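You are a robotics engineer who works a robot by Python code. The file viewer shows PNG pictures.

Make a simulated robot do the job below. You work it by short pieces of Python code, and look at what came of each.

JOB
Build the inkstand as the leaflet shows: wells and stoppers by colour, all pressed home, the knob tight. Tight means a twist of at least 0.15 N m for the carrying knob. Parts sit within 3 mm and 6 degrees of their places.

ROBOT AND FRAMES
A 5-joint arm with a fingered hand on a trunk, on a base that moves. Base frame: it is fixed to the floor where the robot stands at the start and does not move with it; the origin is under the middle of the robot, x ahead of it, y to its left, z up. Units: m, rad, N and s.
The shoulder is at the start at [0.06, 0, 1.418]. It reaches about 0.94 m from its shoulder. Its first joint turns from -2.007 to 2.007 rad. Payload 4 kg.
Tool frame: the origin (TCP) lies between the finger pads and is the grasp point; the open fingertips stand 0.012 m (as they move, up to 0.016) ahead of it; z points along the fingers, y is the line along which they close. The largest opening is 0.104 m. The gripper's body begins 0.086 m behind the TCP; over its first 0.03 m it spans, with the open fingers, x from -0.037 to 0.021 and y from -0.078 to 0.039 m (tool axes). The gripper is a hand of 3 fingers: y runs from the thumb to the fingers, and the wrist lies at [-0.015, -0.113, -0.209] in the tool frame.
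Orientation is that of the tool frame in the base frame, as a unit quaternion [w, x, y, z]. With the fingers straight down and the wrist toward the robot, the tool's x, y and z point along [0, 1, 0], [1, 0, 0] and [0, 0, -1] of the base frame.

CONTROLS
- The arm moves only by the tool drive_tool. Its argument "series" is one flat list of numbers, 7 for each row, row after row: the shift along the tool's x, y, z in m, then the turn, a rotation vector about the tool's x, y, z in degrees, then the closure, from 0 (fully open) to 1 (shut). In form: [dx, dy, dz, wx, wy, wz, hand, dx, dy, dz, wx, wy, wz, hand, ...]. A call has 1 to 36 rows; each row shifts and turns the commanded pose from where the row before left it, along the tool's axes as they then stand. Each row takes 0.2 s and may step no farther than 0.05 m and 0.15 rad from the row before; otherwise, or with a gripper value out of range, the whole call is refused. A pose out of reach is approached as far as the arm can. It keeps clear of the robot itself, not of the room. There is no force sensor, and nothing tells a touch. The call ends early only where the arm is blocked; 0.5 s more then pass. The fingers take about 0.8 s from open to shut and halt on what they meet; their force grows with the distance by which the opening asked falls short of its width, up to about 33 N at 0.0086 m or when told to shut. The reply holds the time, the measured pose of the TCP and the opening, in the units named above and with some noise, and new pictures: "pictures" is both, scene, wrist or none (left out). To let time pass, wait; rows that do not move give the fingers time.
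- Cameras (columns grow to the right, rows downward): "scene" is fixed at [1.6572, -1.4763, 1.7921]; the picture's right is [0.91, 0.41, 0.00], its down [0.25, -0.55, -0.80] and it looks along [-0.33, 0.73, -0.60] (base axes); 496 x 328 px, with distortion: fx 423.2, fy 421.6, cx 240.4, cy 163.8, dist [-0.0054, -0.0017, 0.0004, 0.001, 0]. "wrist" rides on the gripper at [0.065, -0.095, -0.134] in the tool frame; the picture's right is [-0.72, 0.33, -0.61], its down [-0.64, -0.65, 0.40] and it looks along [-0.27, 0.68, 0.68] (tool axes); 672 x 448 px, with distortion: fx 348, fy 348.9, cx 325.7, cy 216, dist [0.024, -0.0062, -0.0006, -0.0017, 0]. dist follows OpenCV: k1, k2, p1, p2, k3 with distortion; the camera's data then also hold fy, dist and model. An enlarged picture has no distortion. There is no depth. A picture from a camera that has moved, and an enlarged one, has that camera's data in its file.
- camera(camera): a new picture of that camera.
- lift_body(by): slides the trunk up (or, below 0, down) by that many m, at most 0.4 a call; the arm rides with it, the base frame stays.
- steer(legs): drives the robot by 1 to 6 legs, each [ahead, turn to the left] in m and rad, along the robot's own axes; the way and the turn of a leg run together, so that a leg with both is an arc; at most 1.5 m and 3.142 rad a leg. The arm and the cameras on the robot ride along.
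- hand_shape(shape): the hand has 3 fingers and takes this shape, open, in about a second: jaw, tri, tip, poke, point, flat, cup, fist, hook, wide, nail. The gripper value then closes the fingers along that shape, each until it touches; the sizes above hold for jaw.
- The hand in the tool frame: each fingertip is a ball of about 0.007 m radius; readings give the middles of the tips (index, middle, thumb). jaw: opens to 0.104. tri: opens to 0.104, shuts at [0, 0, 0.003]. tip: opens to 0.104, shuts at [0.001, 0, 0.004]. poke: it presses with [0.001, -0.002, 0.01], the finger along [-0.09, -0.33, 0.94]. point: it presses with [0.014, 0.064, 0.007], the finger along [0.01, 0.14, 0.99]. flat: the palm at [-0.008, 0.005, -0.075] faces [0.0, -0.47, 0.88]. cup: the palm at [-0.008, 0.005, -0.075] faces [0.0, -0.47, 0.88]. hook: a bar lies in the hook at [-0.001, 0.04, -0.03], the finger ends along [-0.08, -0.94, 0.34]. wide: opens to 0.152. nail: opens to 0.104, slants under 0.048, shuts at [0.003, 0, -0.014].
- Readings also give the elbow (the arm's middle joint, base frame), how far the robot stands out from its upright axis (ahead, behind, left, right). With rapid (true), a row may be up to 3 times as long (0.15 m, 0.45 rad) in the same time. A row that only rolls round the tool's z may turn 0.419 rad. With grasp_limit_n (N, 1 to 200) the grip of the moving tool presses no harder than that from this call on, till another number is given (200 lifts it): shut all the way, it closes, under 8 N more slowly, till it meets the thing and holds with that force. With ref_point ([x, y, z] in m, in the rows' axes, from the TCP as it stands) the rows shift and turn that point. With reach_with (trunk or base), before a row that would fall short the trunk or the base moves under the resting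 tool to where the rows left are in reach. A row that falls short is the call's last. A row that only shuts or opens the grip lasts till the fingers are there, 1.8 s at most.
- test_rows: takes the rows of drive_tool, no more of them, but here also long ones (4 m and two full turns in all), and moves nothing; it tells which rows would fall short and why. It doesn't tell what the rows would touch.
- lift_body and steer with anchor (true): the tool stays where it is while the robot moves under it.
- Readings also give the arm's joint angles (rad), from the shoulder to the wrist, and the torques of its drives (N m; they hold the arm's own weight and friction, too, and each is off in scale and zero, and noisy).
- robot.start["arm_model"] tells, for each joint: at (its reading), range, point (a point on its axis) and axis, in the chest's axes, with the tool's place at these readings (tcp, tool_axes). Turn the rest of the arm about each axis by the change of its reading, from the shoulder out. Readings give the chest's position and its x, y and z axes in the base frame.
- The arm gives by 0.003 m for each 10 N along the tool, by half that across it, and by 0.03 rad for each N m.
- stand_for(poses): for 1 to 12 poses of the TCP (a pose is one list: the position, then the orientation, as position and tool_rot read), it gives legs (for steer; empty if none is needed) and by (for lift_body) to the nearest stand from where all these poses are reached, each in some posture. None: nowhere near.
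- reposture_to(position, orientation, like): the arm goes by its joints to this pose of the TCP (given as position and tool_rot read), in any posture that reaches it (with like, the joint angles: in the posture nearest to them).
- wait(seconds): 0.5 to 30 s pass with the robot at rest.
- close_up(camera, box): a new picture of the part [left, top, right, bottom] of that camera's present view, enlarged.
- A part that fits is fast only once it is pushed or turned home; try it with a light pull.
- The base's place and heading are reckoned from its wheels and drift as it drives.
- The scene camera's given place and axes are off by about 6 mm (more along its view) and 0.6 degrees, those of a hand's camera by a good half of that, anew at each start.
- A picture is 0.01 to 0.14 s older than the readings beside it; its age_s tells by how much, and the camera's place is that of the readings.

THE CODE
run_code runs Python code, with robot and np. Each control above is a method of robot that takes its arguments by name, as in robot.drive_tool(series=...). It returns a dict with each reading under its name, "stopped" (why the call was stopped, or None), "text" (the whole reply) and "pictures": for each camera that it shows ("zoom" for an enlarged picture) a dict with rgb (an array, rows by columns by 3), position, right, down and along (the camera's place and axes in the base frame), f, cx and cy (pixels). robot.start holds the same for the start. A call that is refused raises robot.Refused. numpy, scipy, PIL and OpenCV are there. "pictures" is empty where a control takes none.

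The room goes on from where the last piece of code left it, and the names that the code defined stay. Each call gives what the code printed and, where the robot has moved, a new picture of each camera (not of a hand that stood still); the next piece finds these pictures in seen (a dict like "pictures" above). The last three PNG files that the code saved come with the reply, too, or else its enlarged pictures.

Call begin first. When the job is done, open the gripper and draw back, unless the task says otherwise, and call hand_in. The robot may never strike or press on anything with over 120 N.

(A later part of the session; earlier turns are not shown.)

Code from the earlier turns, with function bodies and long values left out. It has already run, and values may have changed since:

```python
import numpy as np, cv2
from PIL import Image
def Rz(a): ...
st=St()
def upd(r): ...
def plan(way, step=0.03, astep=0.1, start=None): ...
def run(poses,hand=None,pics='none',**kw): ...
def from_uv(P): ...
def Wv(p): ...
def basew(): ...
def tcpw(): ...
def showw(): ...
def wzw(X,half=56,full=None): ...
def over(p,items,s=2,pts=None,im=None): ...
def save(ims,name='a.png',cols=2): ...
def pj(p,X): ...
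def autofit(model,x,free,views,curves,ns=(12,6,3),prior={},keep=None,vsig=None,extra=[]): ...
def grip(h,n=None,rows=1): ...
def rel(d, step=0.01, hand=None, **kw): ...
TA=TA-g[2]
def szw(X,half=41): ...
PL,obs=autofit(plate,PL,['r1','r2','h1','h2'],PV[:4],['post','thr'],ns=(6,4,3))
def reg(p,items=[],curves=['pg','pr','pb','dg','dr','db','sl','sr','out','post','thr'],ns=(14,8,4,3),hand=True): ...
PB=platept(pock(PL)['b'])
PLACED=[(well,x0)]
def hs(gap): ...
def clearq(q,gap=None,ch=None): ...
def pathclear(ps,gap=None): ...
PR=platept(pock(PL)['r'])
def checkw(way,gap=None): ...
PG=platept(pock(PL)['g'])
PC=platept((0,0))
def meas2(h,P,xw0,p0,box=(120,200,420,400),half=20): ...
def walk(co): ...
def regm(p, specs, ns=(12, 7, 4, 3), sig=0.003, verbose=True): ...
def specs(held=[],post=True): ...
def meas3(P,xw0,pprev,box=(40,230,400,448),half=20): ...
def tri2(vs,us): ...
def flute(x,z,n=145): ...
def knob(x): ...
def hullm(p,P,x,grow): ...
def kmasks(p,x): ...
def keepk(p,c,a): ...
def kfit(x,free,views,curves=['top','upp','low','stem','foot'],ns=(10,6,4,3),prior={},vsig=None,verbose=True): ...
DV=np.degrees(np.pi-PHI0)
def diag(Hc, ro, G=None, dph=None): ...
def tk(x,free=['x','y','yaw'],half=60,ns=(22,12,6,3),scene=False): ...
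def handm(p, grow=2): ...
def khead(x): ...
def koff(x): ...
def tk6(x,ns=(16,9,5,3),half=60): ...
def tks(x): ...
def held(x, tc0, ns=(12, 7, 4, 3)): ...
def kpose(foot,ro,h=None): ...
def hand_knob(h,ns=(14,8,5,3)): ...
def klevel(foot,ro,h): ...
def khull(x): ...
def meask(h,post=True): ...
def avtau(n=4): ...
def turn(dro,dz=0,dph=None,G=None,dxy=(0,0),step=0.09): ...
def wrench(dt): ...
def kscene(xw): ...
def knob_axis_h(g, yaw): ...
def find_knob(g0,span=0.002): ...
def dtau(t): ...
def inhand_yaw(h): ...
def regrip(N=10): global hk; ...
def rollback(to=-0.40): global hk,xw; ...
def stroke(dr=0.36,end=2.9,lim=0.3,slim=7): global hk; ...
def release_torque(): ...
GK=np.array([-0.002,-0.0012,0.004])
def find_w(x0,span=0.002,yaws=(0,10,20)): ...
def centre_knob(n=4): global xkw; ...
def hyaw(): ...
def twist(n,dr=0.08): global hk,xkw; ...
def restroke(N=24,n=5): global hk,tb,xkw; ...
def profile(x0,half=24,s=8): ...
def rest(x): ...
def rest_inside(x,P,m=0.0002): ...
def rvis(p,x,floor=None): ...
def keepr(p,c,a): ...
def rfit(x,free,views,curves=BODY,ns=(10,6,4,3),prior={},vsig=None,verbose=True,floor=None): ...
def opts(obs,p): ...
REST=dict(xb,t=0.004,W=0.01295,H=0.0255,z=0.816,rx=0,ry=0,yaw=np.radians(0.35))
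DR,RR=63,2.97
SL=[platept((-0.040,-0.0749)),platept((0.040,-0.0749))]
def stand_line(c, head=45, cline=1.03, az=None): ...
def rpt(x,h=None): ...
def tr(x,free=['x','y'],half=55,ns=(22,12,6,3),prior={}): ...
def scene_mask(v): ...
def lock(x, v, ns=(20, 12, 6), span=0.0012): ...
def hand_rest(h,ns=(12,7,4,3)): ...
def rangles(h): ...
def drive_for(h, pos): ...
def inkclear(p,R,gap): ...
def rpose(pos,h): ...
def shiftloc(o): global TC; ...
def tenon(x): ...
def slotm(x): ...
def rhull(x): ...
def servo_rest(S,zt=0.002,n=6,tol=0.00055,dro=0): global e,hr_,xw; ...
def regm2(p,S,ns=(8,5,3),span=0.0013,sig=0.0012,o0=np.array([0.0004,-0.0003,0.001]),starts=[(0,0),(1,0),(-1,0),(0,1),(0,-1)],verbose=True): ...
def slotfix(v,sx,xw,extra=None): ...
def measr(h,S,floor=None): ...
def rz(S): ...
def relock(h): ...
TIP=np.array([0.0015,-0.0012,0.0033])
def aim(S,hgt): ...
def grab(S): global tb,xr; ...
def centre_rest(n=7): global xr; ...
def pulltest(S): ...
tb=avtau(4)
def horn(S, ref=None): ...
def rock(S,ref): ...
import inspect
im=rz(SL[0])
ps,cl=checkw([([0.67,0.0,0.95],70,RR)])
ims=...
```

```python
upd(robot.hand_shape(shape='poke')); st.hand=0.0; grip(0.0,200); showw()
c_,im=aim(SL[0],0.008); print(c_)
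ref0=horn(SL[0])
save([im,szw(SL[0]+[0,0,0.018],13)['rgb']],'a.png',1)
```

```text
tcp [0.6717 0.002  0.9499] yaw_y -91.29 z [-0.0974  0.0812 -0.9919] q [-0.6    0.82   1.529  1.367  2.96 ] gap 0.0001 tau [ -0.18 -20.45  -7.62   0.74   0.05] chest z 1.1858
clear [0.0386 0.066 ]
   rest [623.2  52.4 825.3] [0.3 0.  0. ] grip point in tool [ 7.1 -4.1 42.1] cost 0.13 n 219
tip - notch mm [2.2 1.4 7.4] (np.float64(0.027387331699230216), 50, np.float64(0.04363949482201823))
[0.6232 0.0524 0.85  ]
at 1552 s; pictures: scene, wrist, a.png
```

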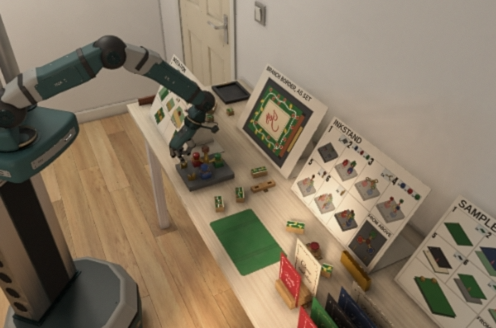

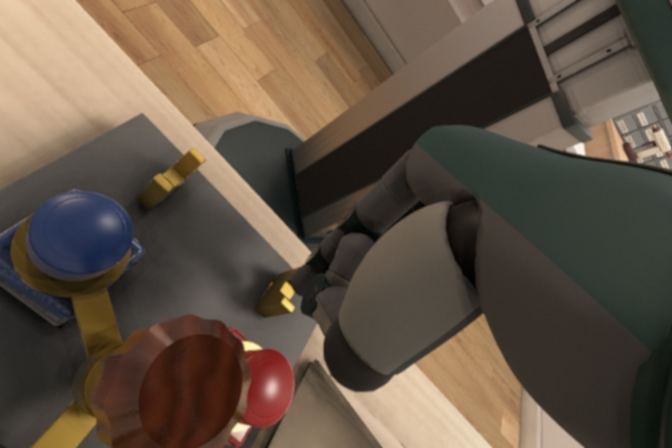

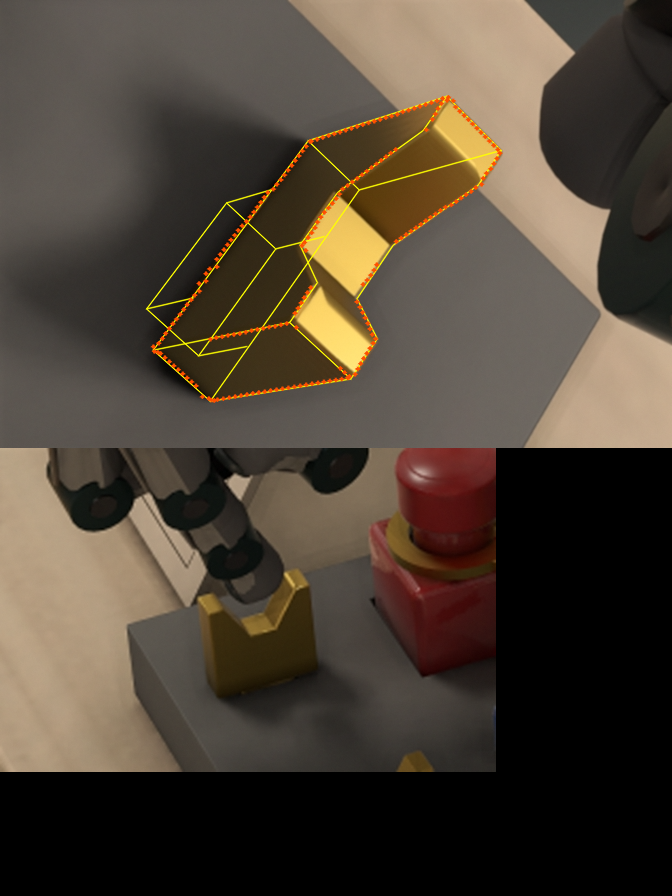

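```python
def tipoff(c):
    p,R=tcpw(); return (p+R@TIP-c)
for k in range(3):
    e=tipoff(c_); print((e*1000).round(1))
    if np.hypot(e[0],e[1])<0.0008: break
    rel([-e[0]*0.8,-e[1]*0.8,-0.0012]); upd(robot.wait(seconds=0.5))
tau0=avtau(4)
def press(c,S,ref,fmax,tau0,dz=0.0015,n=22):
    for i in range(n):
        rel([0,0,-dz]); w=wrench(avtau(2)-tau0); rr=np.linalg.norm((st.p-st.cp-0.06*st.cR[:,0])[:2]); F=(st.tau[1]-tau0[1])/rr
        print(i,'tip',(tipoff(c)*1000).round(1),'F1 %.1f'%F,'w',w[:3].round(1), horn(S,ref) if (F>3 and ref is not None) else '')
        if max(F,w[2])>fmax or st.r['stopped'] or np.hypot(w[0],w[1])>10: break
press(c_,SL[0],ref0,20,tau0)
save([szw(SL[0]+[0,0,0.018],13)['rgb']],'a.png',1)
```

```text
[2.2 1.4 7.4]
[0.2 0.9 5.5]
[-0.8 -0.7  4.7]
0 tip [ 0.1 -0.   3.2] F1 -0.6 w [ 0.4 -0.1  0. ] 
1 tip [-0.7 -1.6  2.1] F1 -1.0 w [ 0.2 -0.5 -0.2] 
2 tip [ 1.  -0.  -0.5] F1 -0.3 w [ 0.5 -0.3  0.1] 
3 tip [-0.1  0.8 -2.2] F1 -0.1 w [1.  0.1 0.1] 
4 tip [-0.5 -0.5 -3.2] F1 2.1 w [ 0.7 -0.7  1.2] 
5 tip [ 0.1  1.1 -3.7] F1 7.4 w [3.4 0.3 7.1] [ 0.35 -0.09  0.58]
6 tip [-0.2  1.  -2.3] F1 15.8 w [-0.3  1.6 13.6] [ 0.26 -0.2   0.56]
7 tip [-0.5 -0.1 -2.8] F1 12.7 w [-2.5 -0.  14.2] [ 0.11 -0.75  0.59]
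8 tip [ 0.2  1.5 -0.7] F1 19.1 w [ 1.3  1.8 17.9] [ 0.07 -0.73  0.59]
9 tip [-1.   3.2 -1.2] F1 23.4 w [ 8.8  3.4 21.5] [ 0.39 -0.03  0.58]
at 1566 s; pictures: scene, wrist, a.png
```

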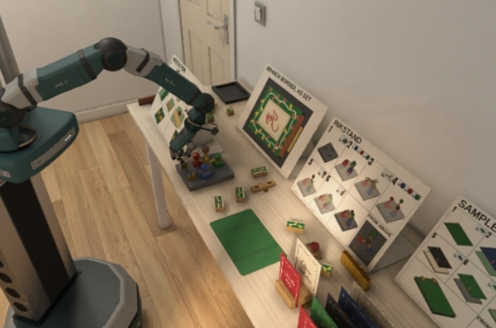

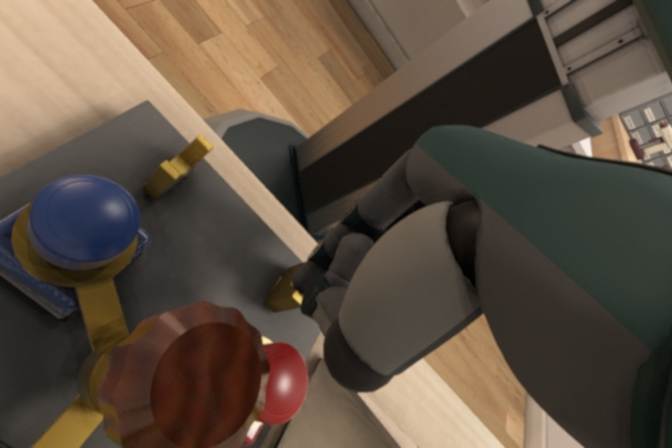

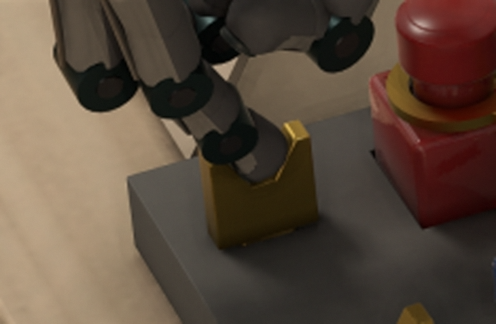

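```python
def press2(c,fmax,tau0,dz=0.0015,n=14,S=None):
    w=wrench(avtau(3)-tau0)
    for i in range(n):
        lat=np.clip(w[:2]*0.00015,-0.0012,0.0012)
        rel([lat[0],lat[1],-dz if np.hypot(*w[:2])<7 else 0]); w=wrench(avtau(3)-tau0); rr=np.linalg.norm((st.p-st.cp-0.06*st.cR[:,0])[:2]); F=(st.tau[1]-tau0[1])/rr
        print(i,'tip',(tipoff(c)*1000).round(1),'F1 %.1f'%F,'w',w[:3].round(1))
        if max(F,w[2])>fmax or st.r['stopped'] or np.hypot(w[0],w[1])>13 or tipoff(c)[2]<-0.008: break
press2(c_,36,tau0)
save([szw(SL[0]+[0,0,0.018],13)['rgb']],'a.png',1)
```

```text
0 tip [-1.5 -3.1 -4. ] F1 14.4 w [ -5.  -11.7  23.5]
1 tip [ 0.4 -6.2 -6.3] F1 9.8 w [ -0.7 -11.8  19.8]
2 tip [ 0.2 -4.7 -6. ] F1 10.7 w [  3.7 -11.6  18.2]
3 tip [ 0.3 -4.9 -6.5] F1 12.5 w [-0.7 -6.7 17.4]
4 tip [ 0.  -6.8 -8.1] F1 15.1 w [-0.2 -7.5 19.4]
at 1576 s; pictures: scene, wrist, a.png
```

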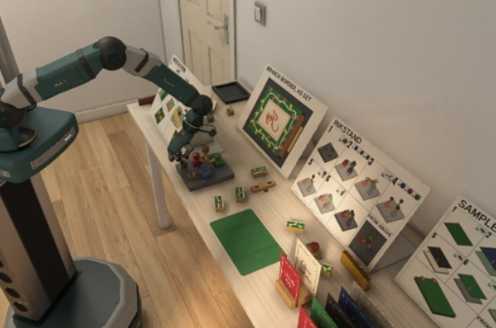

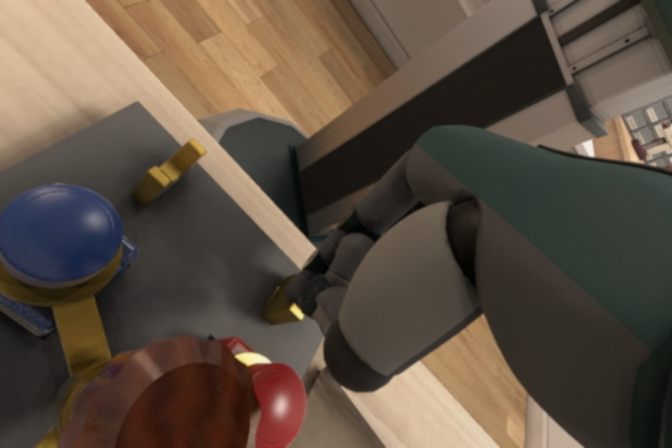

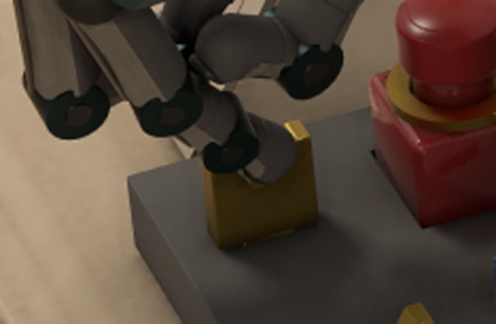

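```python
for i in range(6):
    e=tipoff(c_); rel([np.clip(-e[0]*0.3,-0.001,0.001),np.clip(-e[1]*0.3,-0.0015,0.0015),0.004],0.004); print((tipoff(c_)*1000).round(1),wrench(avtau(2)-tau0)[:3].round(1))
rel([0,-0.005,0.03],0.008); upd(robot.wait(seconds=0.5))
print(horn(SL[0],ref0)); im=rz(SL[0])
x=dict(REST,x=SL[0][0],y=SL[0][1],z=SL[0][2]+0.0004,yaw=PL['yaw'],rx=0,ry=0); x,im2=tr(x,ns=(25,12,6))
save([im2,szw(SL[0]+[0,0,0.010],7)['rgb'],szw(SL[1]+[0,0,0.010],7)['rgb']],'a.png',2)
```

```text
[ 0.3 -3.4 -6.2] [-2.3 -5.7 12.6]
[-0.6 -3.3 -4.7] [ 0.8 -3.2  5. ]
[ 0.3 -0.9 -2.2] [-0.3 -2.2  0.7]
[ 0.3 -1.1  3.2] [ 0.6 -0.1  0.2]
[ 0.4 -0.9  5.3] [ 0.  -0.4 -0.4]
[ 0.3  0.9 10.3] [-0.4 -0.   0.6]
[-0.01 -0.2   0.95]
   rest shoulder above plate 0.77 mm, score 13
   rest [623.4  52.5 825.3] [0.3 0.  0. ] grip point in tool [ 7.  -3.3 52.2] cost 0.12 n 212
at 1586 s; pictures: scene, wrist, a.png
```

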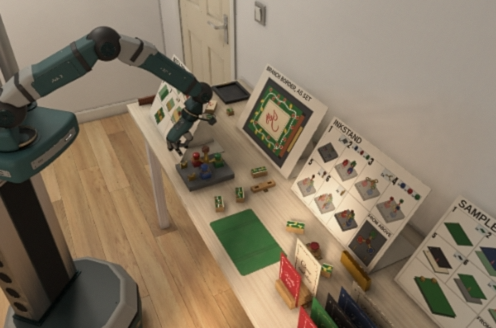

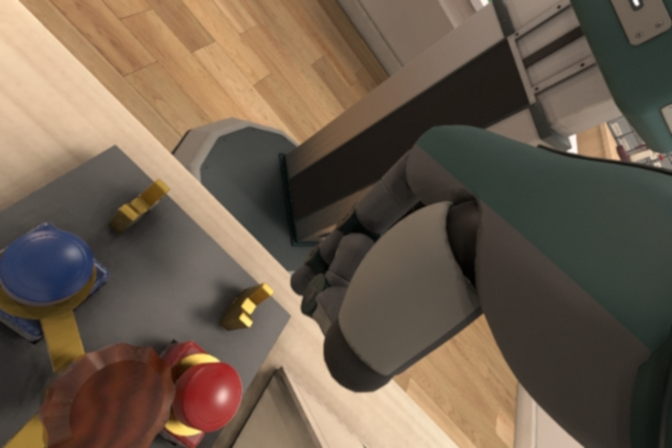

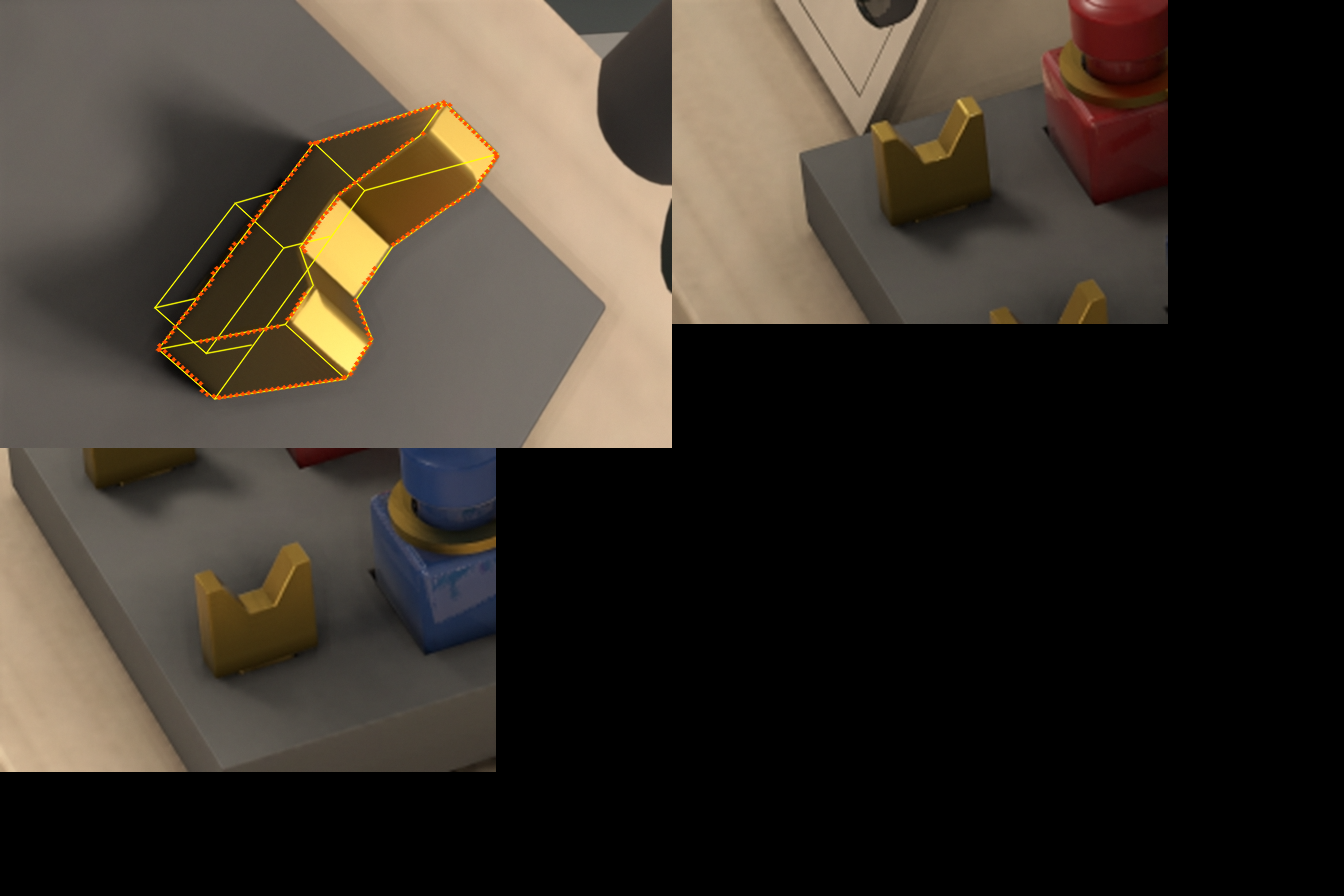

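```python
ps,cl=checkw([([0.67,0.0,0.95],70,RR)]); run(ps)
upd(robot.hand_shape(shape='jaw')); st.hand=0.0; grip(0.735,7); print(st.gap)
refA=horn(SL[0])
```

```text
clear [0.0741 0.0958]
0.0266
at 1589 s; pictures: scene, wrist, 3189_zoom.png, 3190_zoom.png, 3191_zoom.png
```

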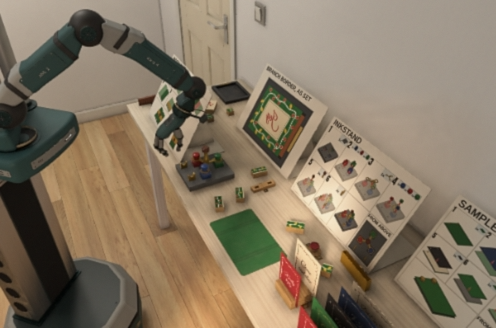

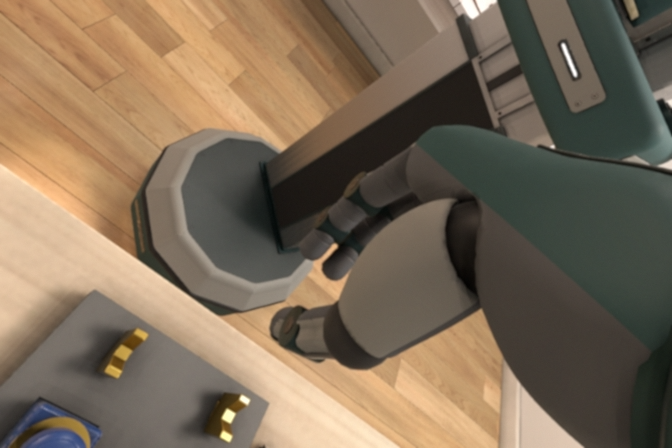

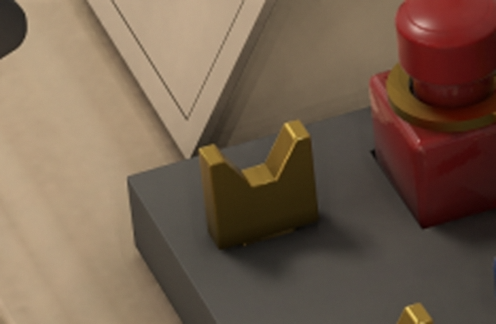

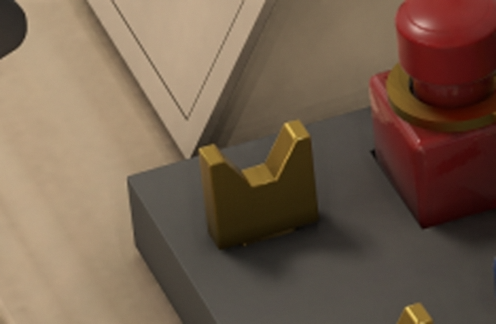

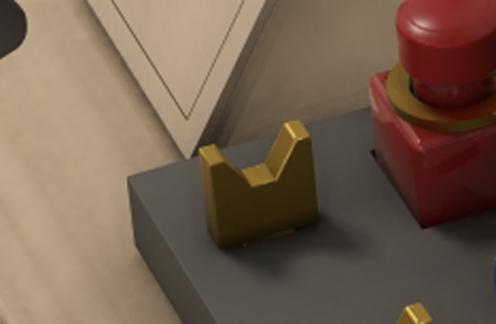

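```python
grip(0.705,7); print(st.gap)
grab(SL[0]); print(horn(SL[0],refA)); refB=horn(SL[0])
rock(SL[0],refB)
save([szw(SL[0]+[0,0,0.018],13)['rgb']],'a.png',1)
```

```text
0.0288
yaw y 274.6 {'stop': -0.2, 'ring': 2.0, 'knob': 29.3, 'well': 1.9, 'plate': 3.1}
clear [0.0503 0.0571]
   rest [622.6  51.7 825.3] [0.3 0.  0. ] grip point in tool [-1.9 -1.7 34.6] cost 0.12 n 189
   rest [622.6  50.3 825.3] [0.3 0.  0. ] grip point in tool [ 0.5  4.1 22.9] cost 0.12 n 200
   rest [623.3  51.5 825.3] [0.3 0.  0. ] grip point in tool [ 0.   2.6 10.9] cost 0.10 n 205
   rest [623.1  52.5 825.3] [0.3 0.  0. ] grip point in tool [-2.6  0.5  2.3] cost 0.11 n 206
0.0221 [ 0.6  3.9  0.6  0.  -0.   0.1]
[-0.07 -0.02  1.  ]
rock +2 F [-6.3  4.9  0.4] horn [0.01 0.01 1.  ]
rock -4 F [4.9 4.6 0.8] horn [-0.01  0.    1.  ]
rock +4 F [-8.5  6.1  1.2] horn [0.   0.02 1.  ]
rock -2 F [-3.3  5.9  0.7] horn [-0.01  0.01  1.  ]
at 1605 s; pictures: scene, wrist, a.png
```

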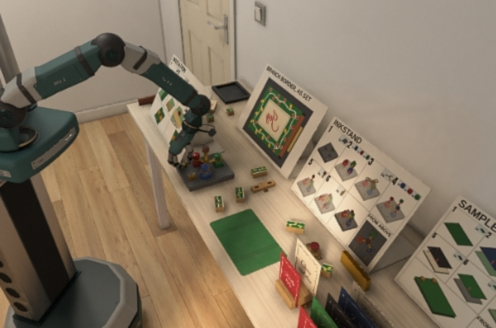

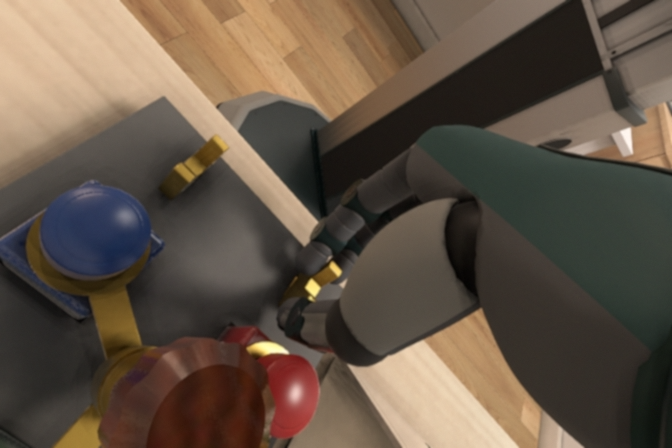

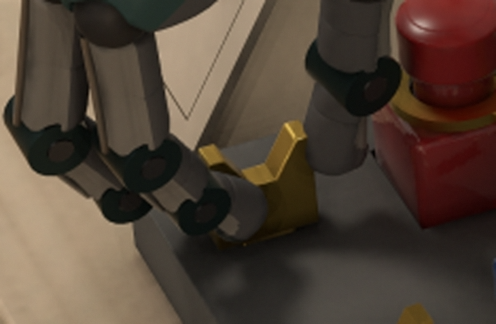

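```python
def letgo():
    grip(0.79,7); rel([0,-0.0005,0]); grip(0.725,7); print('gap',st.gap, wrench(avtau(3)-tb)[:3].round(1)); 
    for i in range(3): rel([0,-0.0003,0.004],0.004); print(wrench(avtau(2)-tb)[:3].round(1))
    rel([0,-0.003,0.025],0.005)
rel([0.001,0.0005,0]); letgo(); print(horn(SL[0],refA))
ps,cl=checkw([([0.67,0.0,0.95],70,RR)]); run(ps)
refR=horn(SL[1]); print(st.gap)
grab(SL[1]); print(horn(SL[1],refR)); refB=horn(SL[1])
rock(SL[1],refB)
save([szw(SL[1]+[0,0,0.018],13)['rgb']],'a.png',1)
```

```text
gap 0.0297 [-0.4  1.7  0.1]
[-0.   2.1 -0. ]
[-0.8  2.1  0.4]
[-0.4  2.3  0.5]
[-0.02 -0.01  1.  ]
clear [0.0698 0.08  ]
0.0293
yaw y 265.5 {'stop': 1.1, 'ring': 2.7, 'knob': 39.7, 'well': 2.1, 'plate': 3.0}
clear [0.1219 0.057 ]
   rest [702.7  52.  825.3] [0.3 0.  0. ] grip point in tool [-0.3 -3.2 35.5] cost 0.15 n 184
   rest [701.5  50.7 825.3] [0.3 0.  0. ] grip point in tool [-1.6  6.6 20.2] cost 0.14 n 177
   rest [702.4  50.6 825.3] [0.3 0.  0. ] grip point in tool [-0.8  2.7 11.2] cost 0.13 n 173
   rest [701.5  52.7 825.3] [0.3 0.  0. ] grip point in tool [-3.6 -0.2  3.9] cost 0.11 n 152
   rest [703.9  52.6 825.3] [0.3 0.  0. ] grip point in tool [0.7 0.7 4.2] cost 0.13 n 191
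   rest [702.7  51.7 825.3] [0.3 0.  0. ] grip point in tool [-2.9 -0.5  1.7] cost 0.13 n 162
   rest [702.5  51.8 825.3] [0.3 0.  0. ] grip point in tool [-4.   1.9  4. ] cost 0.12 n 162
0.0209 [ 3.2  1.6  0.2  0.  -0.   0.1]
[-0.18 -0.01  0.96]
rock +2 F [-7.3  3.9  0.3] horn [0.01 0.03 1.  ]
rock -4 F [13.   2.2 -0.5] horn [-0.36 -0.12  1.  ]
rock +4 F [-10.9   4.4  -1.1] horn [-0.57 -0.1   1.  ]
rock -2 F [-4.6  3.5  0.1] horn [-0.57 -0.1   1.  ]
at 1632 s; pictures: scene, wrist, a.png
```

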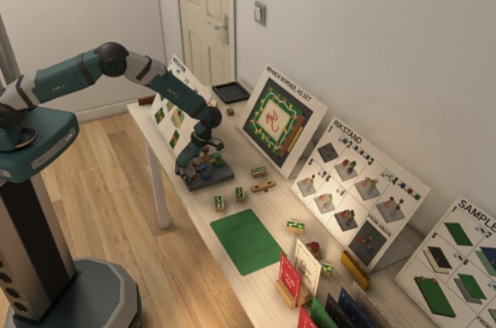

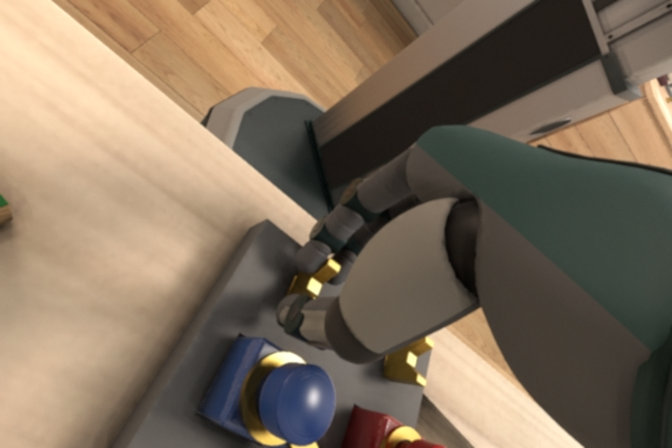

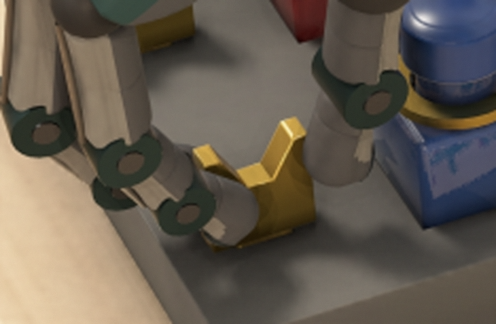

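```python
rel([-0.001,0.0005,0]); letgo()
ps,cl=checkw([([0.67,0.0,0.95],70,RR)]); run(ps); upd(robot.wait(seconds=0.5))
print('left',horn(SL[0],refA),'right',horn(SL[1],refR))
gR=horn(SL[1]); gL=horn(SL[0])
n=lambda g:np.repeat(np.clip(g*2+100,0,255).astype('u1')[...,None],3,2)
d=lambda a,b:np.repeat(np.clip((a-b)*5+128,0,255).astype('u1')[...,None],3,2)
save([n(gR),d(gR,refR),n(gL),d(gL,refA)],'a.png',2)
```

```text
gap 0.0327 [-2.8 -2.4 -0.1]
[-0.8 -1.6 -0.9]
[-1.2 -0.8 -0.7]
[-1.6 -0.8  0.3]
clear [0.1232 0.0881]
left [-0.99 -1.36  1.  ] right [-2.52 -0.91  1.  ]
at 1643 s; pictures: scene, wrist, a.png
```

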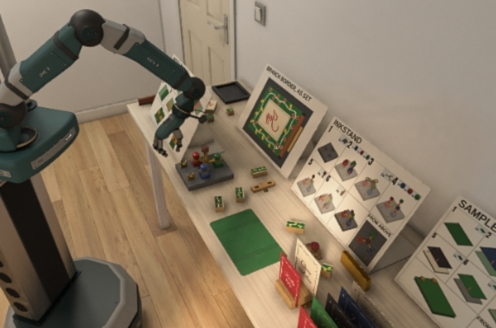

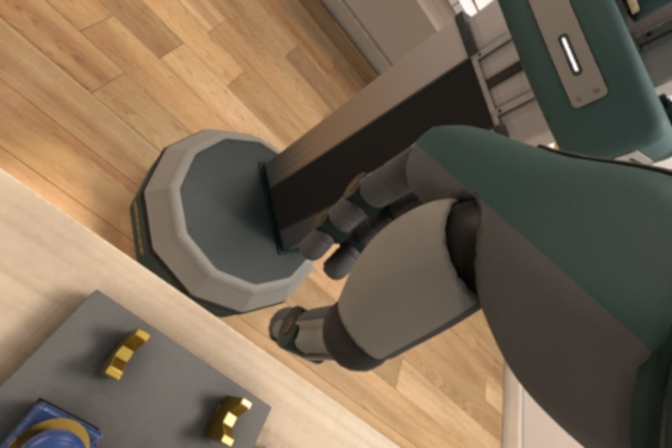

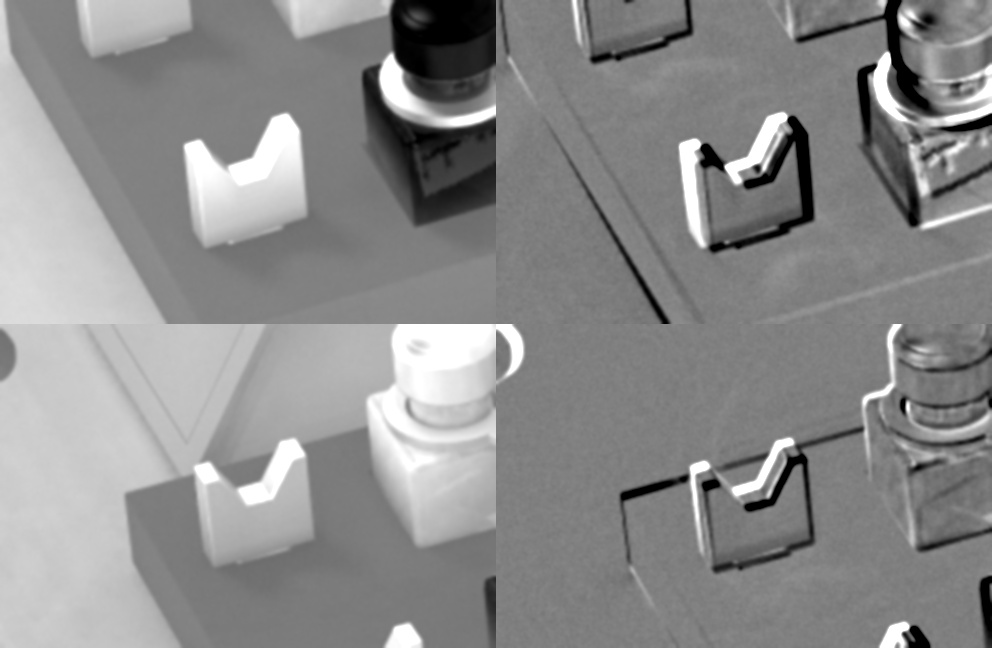

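```python
v=szw(SL[0]+[0,0,0.018],13); sc=v['f']/np.linalg.norm(SL[0]-v['position'])/1000
X=SL[0]+[0,0.007,0.021]; J=np.array([(pj(v,[X+d])[0]-pj(v,[X])[0])/sc for d in np.eye(3)*0.001]).T; print(J.round(2))
print('left',np.linalg.solve(J[:,:2],[-0.99,-1.36]).round(2),'right',np.linalg.solve(J[:,:2],[-2.52,-0.91]).round(2))
print(PL,PC,PB,PR,PG,SL)
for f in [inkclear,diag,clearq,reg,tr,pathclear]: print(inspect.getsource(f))
print([(a[0],a[2]) for a in PLACED])
print(st.r['text'][:1500]); print(robot.start['arm_model'])
```

```text
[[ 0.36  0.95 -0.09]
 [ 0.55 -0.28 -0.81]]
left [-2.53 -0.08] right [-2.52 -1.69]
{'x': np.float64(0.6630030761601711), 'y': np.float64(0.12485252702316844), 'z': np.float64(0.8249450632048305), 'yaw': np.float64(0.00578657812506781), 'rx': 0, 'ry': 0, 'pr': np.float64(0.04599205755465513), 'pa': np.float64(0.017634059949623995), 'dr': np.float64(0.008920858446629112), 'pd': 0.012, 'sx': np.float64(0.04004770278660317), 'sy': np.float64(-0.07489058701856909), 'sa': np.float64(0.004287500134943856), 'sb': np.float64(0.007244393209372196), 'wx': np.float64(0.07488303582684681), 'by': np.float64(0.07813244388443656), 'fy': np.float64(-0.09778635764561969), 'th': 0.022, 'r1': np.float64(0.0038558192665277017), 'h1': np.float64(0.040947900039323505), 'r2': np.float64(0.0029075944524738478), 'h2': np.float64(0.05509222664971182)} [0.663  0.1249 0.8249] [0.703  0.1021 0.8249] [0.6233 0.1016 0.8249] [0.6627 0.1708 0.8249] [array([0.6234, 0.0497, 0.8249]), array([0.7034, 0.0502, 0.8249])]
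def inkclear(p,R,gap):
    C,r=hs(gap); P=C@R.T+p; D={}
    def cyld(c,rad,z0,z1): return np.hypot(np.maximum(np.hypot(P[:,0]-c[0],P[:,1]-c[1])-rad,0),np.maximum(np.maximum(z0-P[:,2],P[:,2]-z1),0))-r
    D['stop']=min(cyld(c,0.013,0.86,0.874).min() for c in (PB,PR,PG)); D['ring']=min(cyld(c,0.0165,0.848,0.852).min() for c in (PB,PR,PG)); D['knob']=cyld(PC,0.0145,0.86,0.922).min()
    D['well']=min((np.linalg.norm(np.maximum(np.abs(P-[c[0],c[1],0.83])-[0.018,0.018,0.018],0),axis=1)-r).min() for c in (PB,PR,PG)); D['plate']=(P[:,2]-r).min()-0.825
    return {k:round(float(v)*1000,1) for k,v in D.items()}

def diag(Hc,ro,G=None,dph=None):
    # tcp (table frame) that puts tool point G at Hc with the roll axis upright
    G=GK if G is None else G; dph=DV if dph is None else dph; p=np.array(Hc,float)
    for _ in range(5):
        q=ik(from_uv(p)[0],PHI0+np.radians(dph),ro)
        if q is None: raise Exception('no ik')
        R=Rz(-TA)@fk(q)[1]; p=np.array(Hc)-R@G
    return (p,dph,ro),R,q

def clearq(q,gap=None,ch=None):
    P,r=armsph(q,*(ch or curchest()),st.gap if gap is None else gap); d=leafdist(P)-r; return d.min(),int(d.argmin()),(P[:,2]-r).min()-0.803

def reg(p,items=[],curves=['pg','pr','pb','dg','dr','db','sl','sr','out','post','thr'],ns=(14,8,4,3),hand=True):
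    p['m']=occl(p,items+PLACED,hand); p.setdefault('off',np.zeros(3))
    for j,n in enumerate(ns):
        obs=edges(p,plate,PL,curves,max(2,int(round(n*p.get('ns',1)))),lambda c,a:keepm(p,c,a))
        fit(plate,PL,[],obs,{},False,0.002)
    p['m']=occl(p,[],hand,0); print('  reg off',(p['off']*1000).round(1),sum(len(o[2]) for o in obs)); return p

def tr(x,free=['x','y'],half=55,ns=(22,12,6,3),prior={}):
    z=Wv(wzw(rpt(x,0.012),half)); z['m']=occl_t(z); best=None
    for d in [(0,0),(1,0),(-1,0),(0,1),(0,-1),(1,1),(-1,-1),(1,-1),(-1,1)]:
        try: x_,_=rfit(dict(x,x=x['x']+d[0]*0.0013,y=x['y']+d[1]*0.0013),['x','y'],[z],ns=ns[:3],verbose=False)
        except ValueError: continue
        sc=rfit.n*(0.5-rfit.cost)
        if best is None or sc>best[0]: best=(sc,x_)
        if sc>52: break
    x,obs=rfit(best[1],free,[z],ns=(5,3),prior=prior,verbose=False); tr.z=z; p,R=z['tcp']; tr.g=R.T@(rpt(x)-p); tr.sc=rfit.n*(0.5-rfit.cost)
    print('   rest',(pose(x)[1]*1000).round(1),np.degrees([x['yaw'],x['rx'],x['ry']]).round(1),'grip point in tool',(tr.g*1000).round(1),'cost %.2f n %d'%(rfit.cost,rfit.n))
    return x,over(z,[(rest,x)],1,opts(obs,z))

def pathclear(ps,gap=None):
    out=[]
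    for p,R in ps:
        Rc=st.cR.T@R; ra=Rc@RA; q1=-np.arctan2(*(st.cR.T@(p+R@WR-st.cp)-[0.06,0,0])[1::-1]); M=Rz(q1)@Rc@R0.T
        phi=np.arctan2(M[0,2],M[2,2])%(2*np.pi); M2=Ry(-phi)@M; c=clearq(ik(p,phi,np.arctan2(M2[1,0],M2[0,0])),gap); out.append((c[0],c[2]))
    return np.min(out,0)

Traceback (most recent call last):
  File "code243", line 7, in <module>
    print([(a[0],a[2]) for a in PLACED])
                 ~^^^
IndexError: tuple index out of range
at 1643 s; pictures: 3366_zoom.png
```

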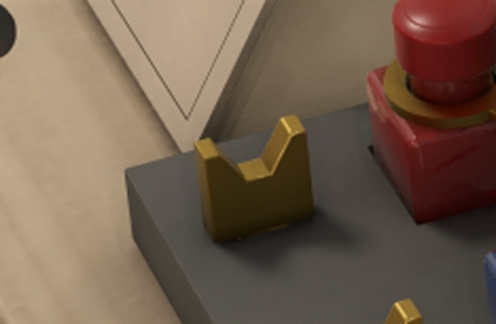

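```python
print([(a[0].__name__,{k:round(float(v),4) for k,v in a[1].items()}) for a in PLACED])
PL_old=dict(PL); PC_old=PC.copy()
def moveall(du,dv,th):
    c=PC[:2].copy(); M=Rz(th)[:2,:2]; f=lambda p:c+[du,dv]+M@(np.array(p[:2])-c)
    for a in [PB,PR,PG,SL[0],SL[1],PC]: a[:2]=f(a)
    seen_=set()
    for d in [PL]+[a[1] for a in PLACED]:
        if id(d) in seen_: continue
        seen_.add(id(d)); d['x'],d['y']=f([d['x'],d['y']]); d['yaw']=d.get('yaw',0)+th
moveall(-0.00115,-0.00089,-0.0201); print(PC,PB,PR,PG,SL)
print(st.r['text'][:1500]); print(robot.start['arm_model']); print(TIP,GK,DV,basew())
```

```text
[('well', {'a': 0.0168, 'h': 0.0362, 'r': 0.002, 'ri': 0.0076, 'ro': 0.0098, 'H': 0.0473, 'rx': 0.0, 'ry': 0.0, 'x': 0.7028, 'y': 0.102, 'z': 0.8129, 'yaw': 0.0058}), ('well', {'a': 0.0168, 'h': 0.0362, 'r': 0.002, 'ri': 0.0076, 'ro': 0.0098, 'H': 0.0473, 'rx': 0.0, 'ry': 0.0, 'x': 0.6235, 'y': 0.1019, 'z': 0.8129, 'yaw': 0.0058}), ('well', {'a': 0.0168, 'h': 0.0362, 'r': 0.002, 'ri': 0.0076, 'ro': 0.0098, 'H': 0.0473, 'rx': 0.0, 'ry': 0.0, 'x': 0.6626, 'y': 0.1711, 'z': 0.8129, 'yaw': 0.0058}), ('frame', {'x': 0.6626, 'y': 0.1246, 'z': 0.8522, 'yaw': 0.0122, 'rx': 0.003, 'ry': 0.0001, 'hr': 0.011, 'hh': 0.0151, 'br': 0.0046, 'R': 0.0459, 'Ro': 0.0165, 'Ri': 0.0111, 't': 0.0}), ('stopper', {'x': 0.6228, 'y': 0.1015, 'z': 0.8532, 'yaw': 0.0, 'rx': 0.0058, 'ry': 0.0012, 'hr': 0.013, 'pl': 0.007, 'h1': 0.0185, 'h2': 0.0212, 'tr': 0.0095, 'pr': 0.0073}), ('stopper', {'x': 0.7027, 'y': 0.1011, 'z': 0.8533, 'yaw': 0.0, 'rx': -0.0622, 'ry': 0.0428, 'hr': 0.013, 'pl': 0.007, 'h1': 0.0185, 'h2': 0.0212, 'tr': 0.0095, 'pr': 0.0073}), ('stopper', {'x': 0.6629, 'y': 0.1699, 'z': 0.8536, 'yaw': 0.0, 'rx': -0.028, 'ry': 0.0072, 'hr': 0.013, 'pl': 0.007, 'h1': 0.0185, 'h2':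 0.0212, 'tr': 0.0095, 'pr': 0.0073}), ('khull', {'x': 0.663, 'y': 0.1249, 'z': 0.8672, 'yaw': -0.3123, 'rx': 0.0, 'ry': 0.0, 'rt': 0.01, 'H': 0.0541, 'rh': 0.0143, 'z1': 0.0372, 'z2': 0.0501, 'rs': 0.0069, 'rf': 0.0101, 'hf': 0.003, 'hs': 0.007, 'd': 0.0008, 'N': 12.0}), ('rhull', {'x': 0.7034, 'y': 0.0502, 'z': 0.8249, 'yaw': 0.0058, 'rx': 0.0, 'ry': 0.0, 't': 0.0037, 'W': 0.0129, 'H': 0.0255, 'a': 0.0042, 'b': 0.0031, 'D': 0.0092, 'tw': 0.0067, 'tl': 0.01, 'tt': 0.0036}), ('rhull', {'x': 0.6234, 'y': 0.0497, 'z': 0.8249, 'yaw': 0.0058, 'rx': 0.0, 'ry': 0.0, 't': 0.0037, 'W': 0.0129, 'H': 0.0255, 'a': 0.0042, 'b': 0.0031, 'D': 0.0092, 'tw': 0.0067, 'tl': 0.01, 'tt': 0.0036})]
[0.6619 0.124  0.8249] [0.7013 0.1004 0.8249] [0.6217 0.1015 0.8249] [0.6625 0.1699 0.8249] [array([0.6208, 0.0496, 0.8249]), array([0.7008, 0.0485, 0.8249])]
clock: 1642.7
position: [0.9259, -0.4509, 0.9452]
tool_rot: [-0.051, 0.95, -0.308, -0.032]
finger_gap: 0.0285
shape: jaw
fingertips: [[0.0059, 0.0208, 0.004], [-0.0116, 0.0213, 0.004], [0.0008, -0.0232, 0.0029]]
joint angles: [-0.607, 0.822, 0.0, 1.539, 0.0, 1.356, 2.976]
joint torques: [0.39, -19.7, -0.09, -7.32, 0.1, 0.78, 0.03]
elbow: [0.797, -0.5766, 1.3877]
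trunk travel left (down, up): [-0.699, 0.291]
robot x, y, heading: [0.5443, -0.7886, 0.197]
stands out: [0.582, 0.286, 0.376, 0.326]
chest position: [0.5488, -0.7853, 1.1859]
chest axes: [[0.9799, 0.1994, -0.0001], [-0.1994, 0.9799, -0.0002], [0.0001, 0.0002, 1.0]]
{'at': [0.56252, 1.68477, 0.0, 2.32827, 0.0, -2.0101, 0.05411], 'range': [[-1.95477, 1.95477], [-0.31416, 2.70526], [0.0, 0.0], [0.03491, 2.56563], [0.0, 0.0], [-2.00713, 2.00713], [-3.00197, 3.00197]], 'point': [[0.06, 0.0, -0.0999], [0.06, 0.0, 0.0001], [0.1455, -0.054, -0.0115], [0.3416, -0.1776, -0.0757], [0.2885, -0.1441, -0.1773], [0.1324, -0.0457, -0.3326], [0.1862, -0.0796, -0.3619]], 'axis': [[0.0, 0.0, -1.0], [0.5334, 0.8459, 0.0], [0.0, 0.0, 0.0], [0.5334, 0.8459, 0.0], [0.0, 0.0, 0.0], [0.5334, 0.8459, 0.0], [0.7681, -0.4843, -0.4188]], 'slides': [False, False, False, False, False, False, False], 'tcp': [0.31, -0.1376, -0.4624], 'tool_axes': [[0.5517, 0.8326, 0.0491], [0.7218, -0.5062, 0.4721], [0.4179, -0.225, -0.8802]]}
[ 0.0015 -0.0012  0.0033] [-0.002  -0.0012  0.004 ] 37.0022023778618 [ 0.5433 -0.4951  0.7998]
at 1643 s; pictures: none, as the robot has not moved
```

```python
upd(robot.hand_shape(shape='poke')); st.hand=0.0; grip(0.0,200); print(st.tips)
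for d in (70,80,88,93):
    try:
        wy,R,q=diag([0.67,0.0,0.95],RR,TIP,d); print(d,q.round(2),(R@[-0.09,-0.33,0.94]).round(2),R[:,1].round(2))
    except Exception as e: print(d,e)
a=profile(0.003); b=profile(-0.011)
save([a],'a.png',1); save([szw(tcpw()[0]+[0,0,0.04],26)['rgb']],'b.png',1)
```

```text
[[ 0.0025  0.0008  0.0032]
 [-0.0091 -0.0037 -0.048 ]
 [ 0.006  -0.0025 -0.0409]]
70 [-0.6   0.81  1.54  1.37  2.97] [-0.17  0.4  -0.9 ] [-0.03 -1.   -0.08]
80 [-0.6   0.94  1.36  1.6   2.97] [-0.19  0.24 -0.95] [-0.03 -0.99  0.1 ]
88 [-0.6   1.05  1.2   1.79  2.97] [-0.21  0.11 -0.97] [-0.02 -0.97  0.23]
93 [-0.6   1.12  1.09  1.9   2.97] [-0.23  0.03 -0.97] [-0.02 -0.95  0.32]
at 1645 s; pictures: scene, wrist, a.png, b.png
```

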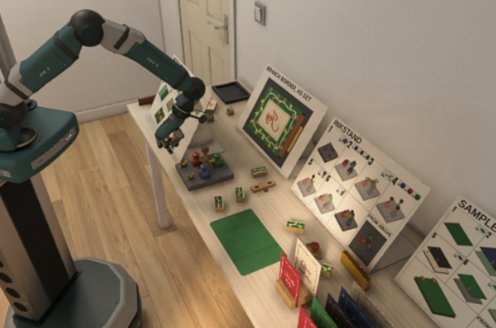

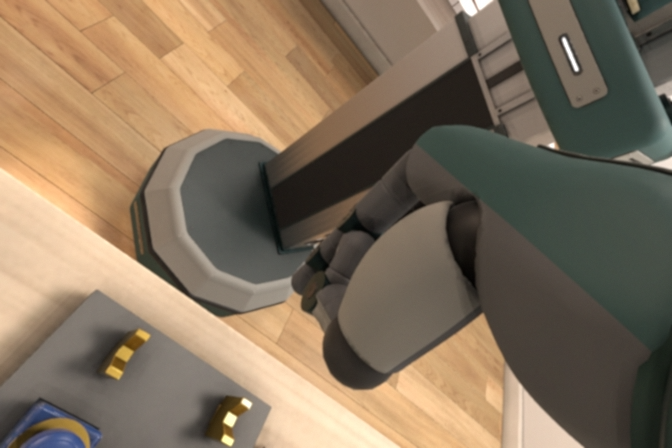

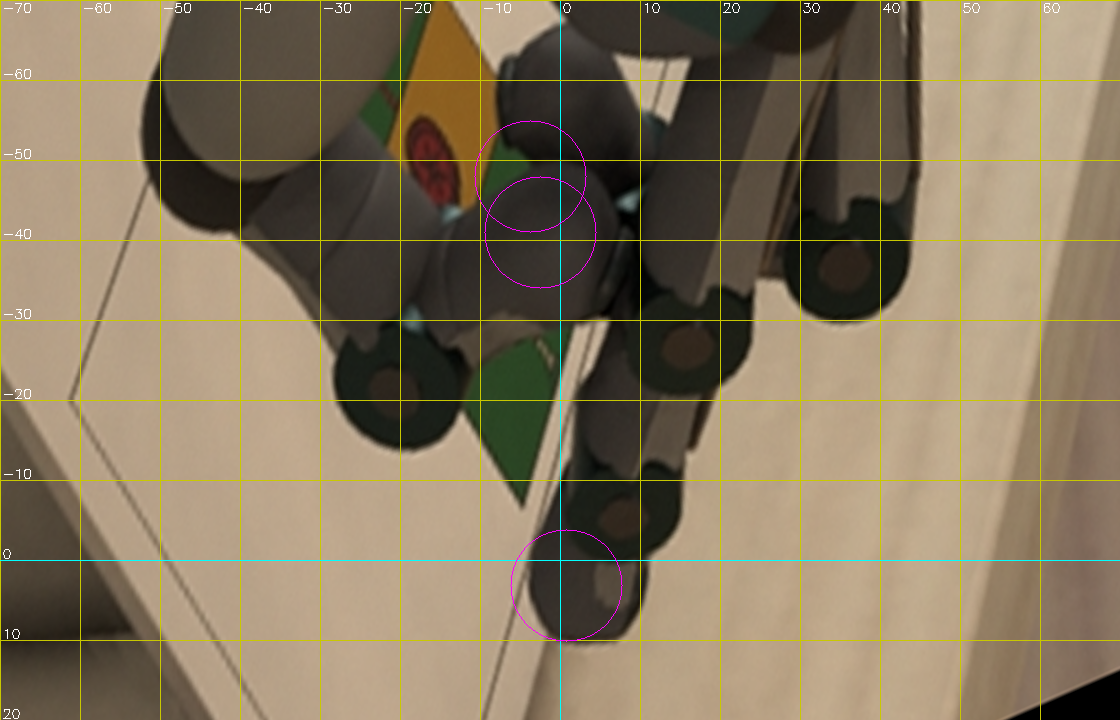

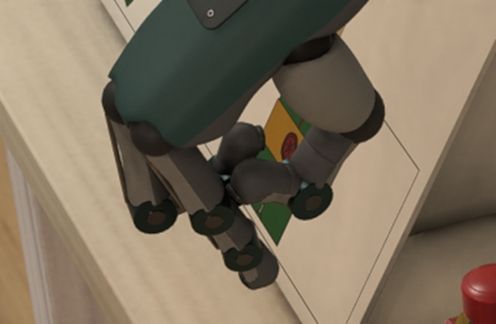

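```python
hs_jaw=hs
def hs_poke(gap=None):
    S=[]
    def ch(pts):
        for (a,ra),(b,rb) in zip(pts[:-1],pts[1:]):
            for s in (0,1/3,2/3): S.append((np.array(a)*(1-s)+np.array(b)*s,ra*(1-s)+rb*s))
        S.append((np.array(pts[-1][0],float),pts[-1][1]))
    ch([((2.5,0.8,3.2),7.5),((4,6,-7),8.5),((6,14,-29),10),((7,30,-80),13)])
    ch([((-9,-3.7,-48),8),((-10,10,-38),9),((-11,33,-43),10),((-11,32,-80),12)])
    ch([((6,-2.5,-41),9),((3,-22,-24),11),((0,-40,-52),15),((0,-33,-80),18)])
    ch([((-3,15,-88),24),((-5,-20,-105),27),((-12,-50,-122),28),((-15,-62,-140),34),((-15,-85,-170),40),((-15,-113,-209),43)])
    ch([((10,-70,-145),15),((68,-100,-142),22)])
    return np.array([a for a,_ in S])/1000,np.array([r for _,r in S])/1000
hs=hs_poke
FD=np.array([-4.5,-29,83.]); FD/=np.linalg.norm(FD); TB=np.array([0.0025,0.0008,0.0032])
for nm,c in (('B',PB),('R',PR),('G',PG)):
    for ro,d in ((2.97,90),(-2.97,84),(-2.97,90),(-2.9,90),(0.1,-17)):
        try:
            wy,R,q=diag([c[0],c[1],0.8744+0.007],ro,TB,d); print(nm,ro,d,q.round(2),(R@FD).round(2),inkclear(wy[0],R,0),np.round(clearq(q,0.02),3))
        except Exception as e: print(nm,ro,d,e)
```

```text
B 2.97 90 no ik
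B -2.97 84 no ik
B -2.97 90 no ik
B -2.9 90 no ik
B 0.1 -17 [-0.52  0.83  2.1  -0.73  0.1 ] [-0.04 -0.03 -1.  ] {'stop': -0.1, 'ring': 21.9, 'knob': 20.2, 'well': 25.9, 'plate': 48.9} [ 0.116 23.     0.071]
R 2.97 90 no ik
R -2.97 84 no ik
R -2.97 90 no ik
R -2.9 90 no ik
R 0.1 -17 [-0.67  0.82  2.14 -0.75  0.1 ] [-0.04 -0.04 -1.  ] {'stop': -0.1, 'ring': 21.9, 'knob': 3.6, 'well': 25.9, 'plate': 48.9} [0.042 5.    0.071]
G 2.97 90 no ik
G -2.97 84 no ik
G -2.97 90 no ik
G -2.9 90 no ik
G 0.1 -17 [-0.61  0.9   1.88 -0.58  0.1 ] [-0.04 -0.03 -1.  ] {'stop': -0.1, 'ring': 21.9, 'knob': -14.9, 'well': 25.9, 'plate': 48.9} [ 0.072 26.     0.071]
at 1645 s; pictures: none, as the robot has not moved
```

```python
wyB,R,q=diag([PB[0],PB[1],0.8744+0.007+0.06],0.15,TB,-17); print((R@FD).round(2))
way=[([0.72,-0.02,1.0],55,RR),([0.74,-0.02,1.0],37,2.2),([0.74,0.0,1.0],30,1.0),([0.72,0.03,0.99],5,0.15),wyB]
ps,cl=checkw(way,0.02); print(len(ps),min(inkclear(Rz(-TA)@(p-from_uv([0,0,0])[0]),Rz(-TA)@R,0)['knob'] for p,R in ps))
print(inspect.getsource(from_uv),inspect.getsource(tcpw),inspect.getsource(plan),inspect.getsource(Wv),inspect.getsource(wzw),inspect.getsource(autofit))
```

```text
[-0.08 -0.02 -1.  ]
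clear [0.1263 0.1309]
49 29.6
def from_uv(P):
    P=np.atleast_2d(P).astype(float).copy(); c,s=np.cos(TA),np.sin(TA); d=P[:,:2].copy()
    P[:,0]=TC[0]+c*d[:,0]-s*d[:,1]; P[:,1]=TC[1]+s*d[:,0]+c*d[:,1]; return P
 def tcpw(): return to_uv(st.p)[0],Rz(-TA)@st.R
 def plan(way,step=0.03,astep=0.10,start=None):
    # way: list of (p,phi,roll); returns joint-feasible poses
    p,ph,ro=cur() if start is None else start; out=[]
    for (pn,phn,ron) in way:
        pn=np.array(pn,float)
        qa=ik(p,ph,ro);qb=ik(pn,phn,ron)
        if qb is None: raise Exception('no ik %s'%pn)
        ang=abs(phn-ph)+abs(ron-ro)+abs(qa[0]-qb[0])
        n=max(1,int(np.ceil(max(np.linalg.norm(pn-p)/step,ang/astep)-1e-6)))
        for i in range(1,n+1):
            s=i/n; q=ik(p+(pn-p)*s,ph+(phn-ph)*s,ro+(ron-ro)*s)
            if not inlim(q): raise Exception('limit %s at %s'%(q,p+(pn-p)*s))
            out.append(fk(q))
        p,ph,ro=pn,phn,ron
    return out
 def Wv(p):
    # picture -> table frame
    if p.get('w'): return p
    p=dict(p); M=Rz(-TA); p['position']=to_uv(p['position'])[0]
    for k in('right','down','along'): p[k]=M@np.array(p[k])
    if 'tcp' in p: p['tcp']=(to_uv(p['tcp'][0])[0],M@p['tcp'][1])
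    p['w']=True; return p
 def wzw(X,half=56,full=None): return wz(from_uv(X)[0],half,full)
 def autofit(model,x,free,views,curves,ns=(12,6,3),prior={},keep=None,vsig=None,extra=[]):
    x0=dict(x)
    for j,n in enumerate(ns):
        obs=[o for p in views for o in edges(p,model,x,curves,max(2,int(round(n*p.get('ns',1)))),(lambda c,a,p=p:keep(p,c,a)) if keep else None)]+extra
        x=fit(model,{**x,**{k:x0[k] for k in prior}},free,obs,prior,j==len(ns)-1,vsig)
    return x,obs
at 1645 s; pictures: none, as the robot has not moved
```

```python
run(ps); upd(robot.wait(seconds=0.6)); showw()
def tipw():
    p,R=tcpw(); return p+R@TB
print((tipw()*1000).round(1))
vw=Wv(wzw([PB[0],PB[1],0.865],90)); vw['off']=np.zeros(3); vs=szw(np.array([PB[0],PB[1],0.87]),16); vs['off']=np.array([0.00065,0.0001,0.00175])
save([over(vw,PLACED,1),over(vs,PLACED,1)],'a.png',1)
```

```text
tcp [0.703  0.0969 0.9418] yaw_y 68.71 z [-0.0137  0.3146 -0.9491] q [-0.522  0.66   2.162 -0.63   0.152] gap 0.0001 tau [  0.31 -17.2   -5.94  -1.19   0.08] chest z 1.1859
[700.9  99.4 939.3]
at 1656 s; pictures: scene, wrist, a.png
```

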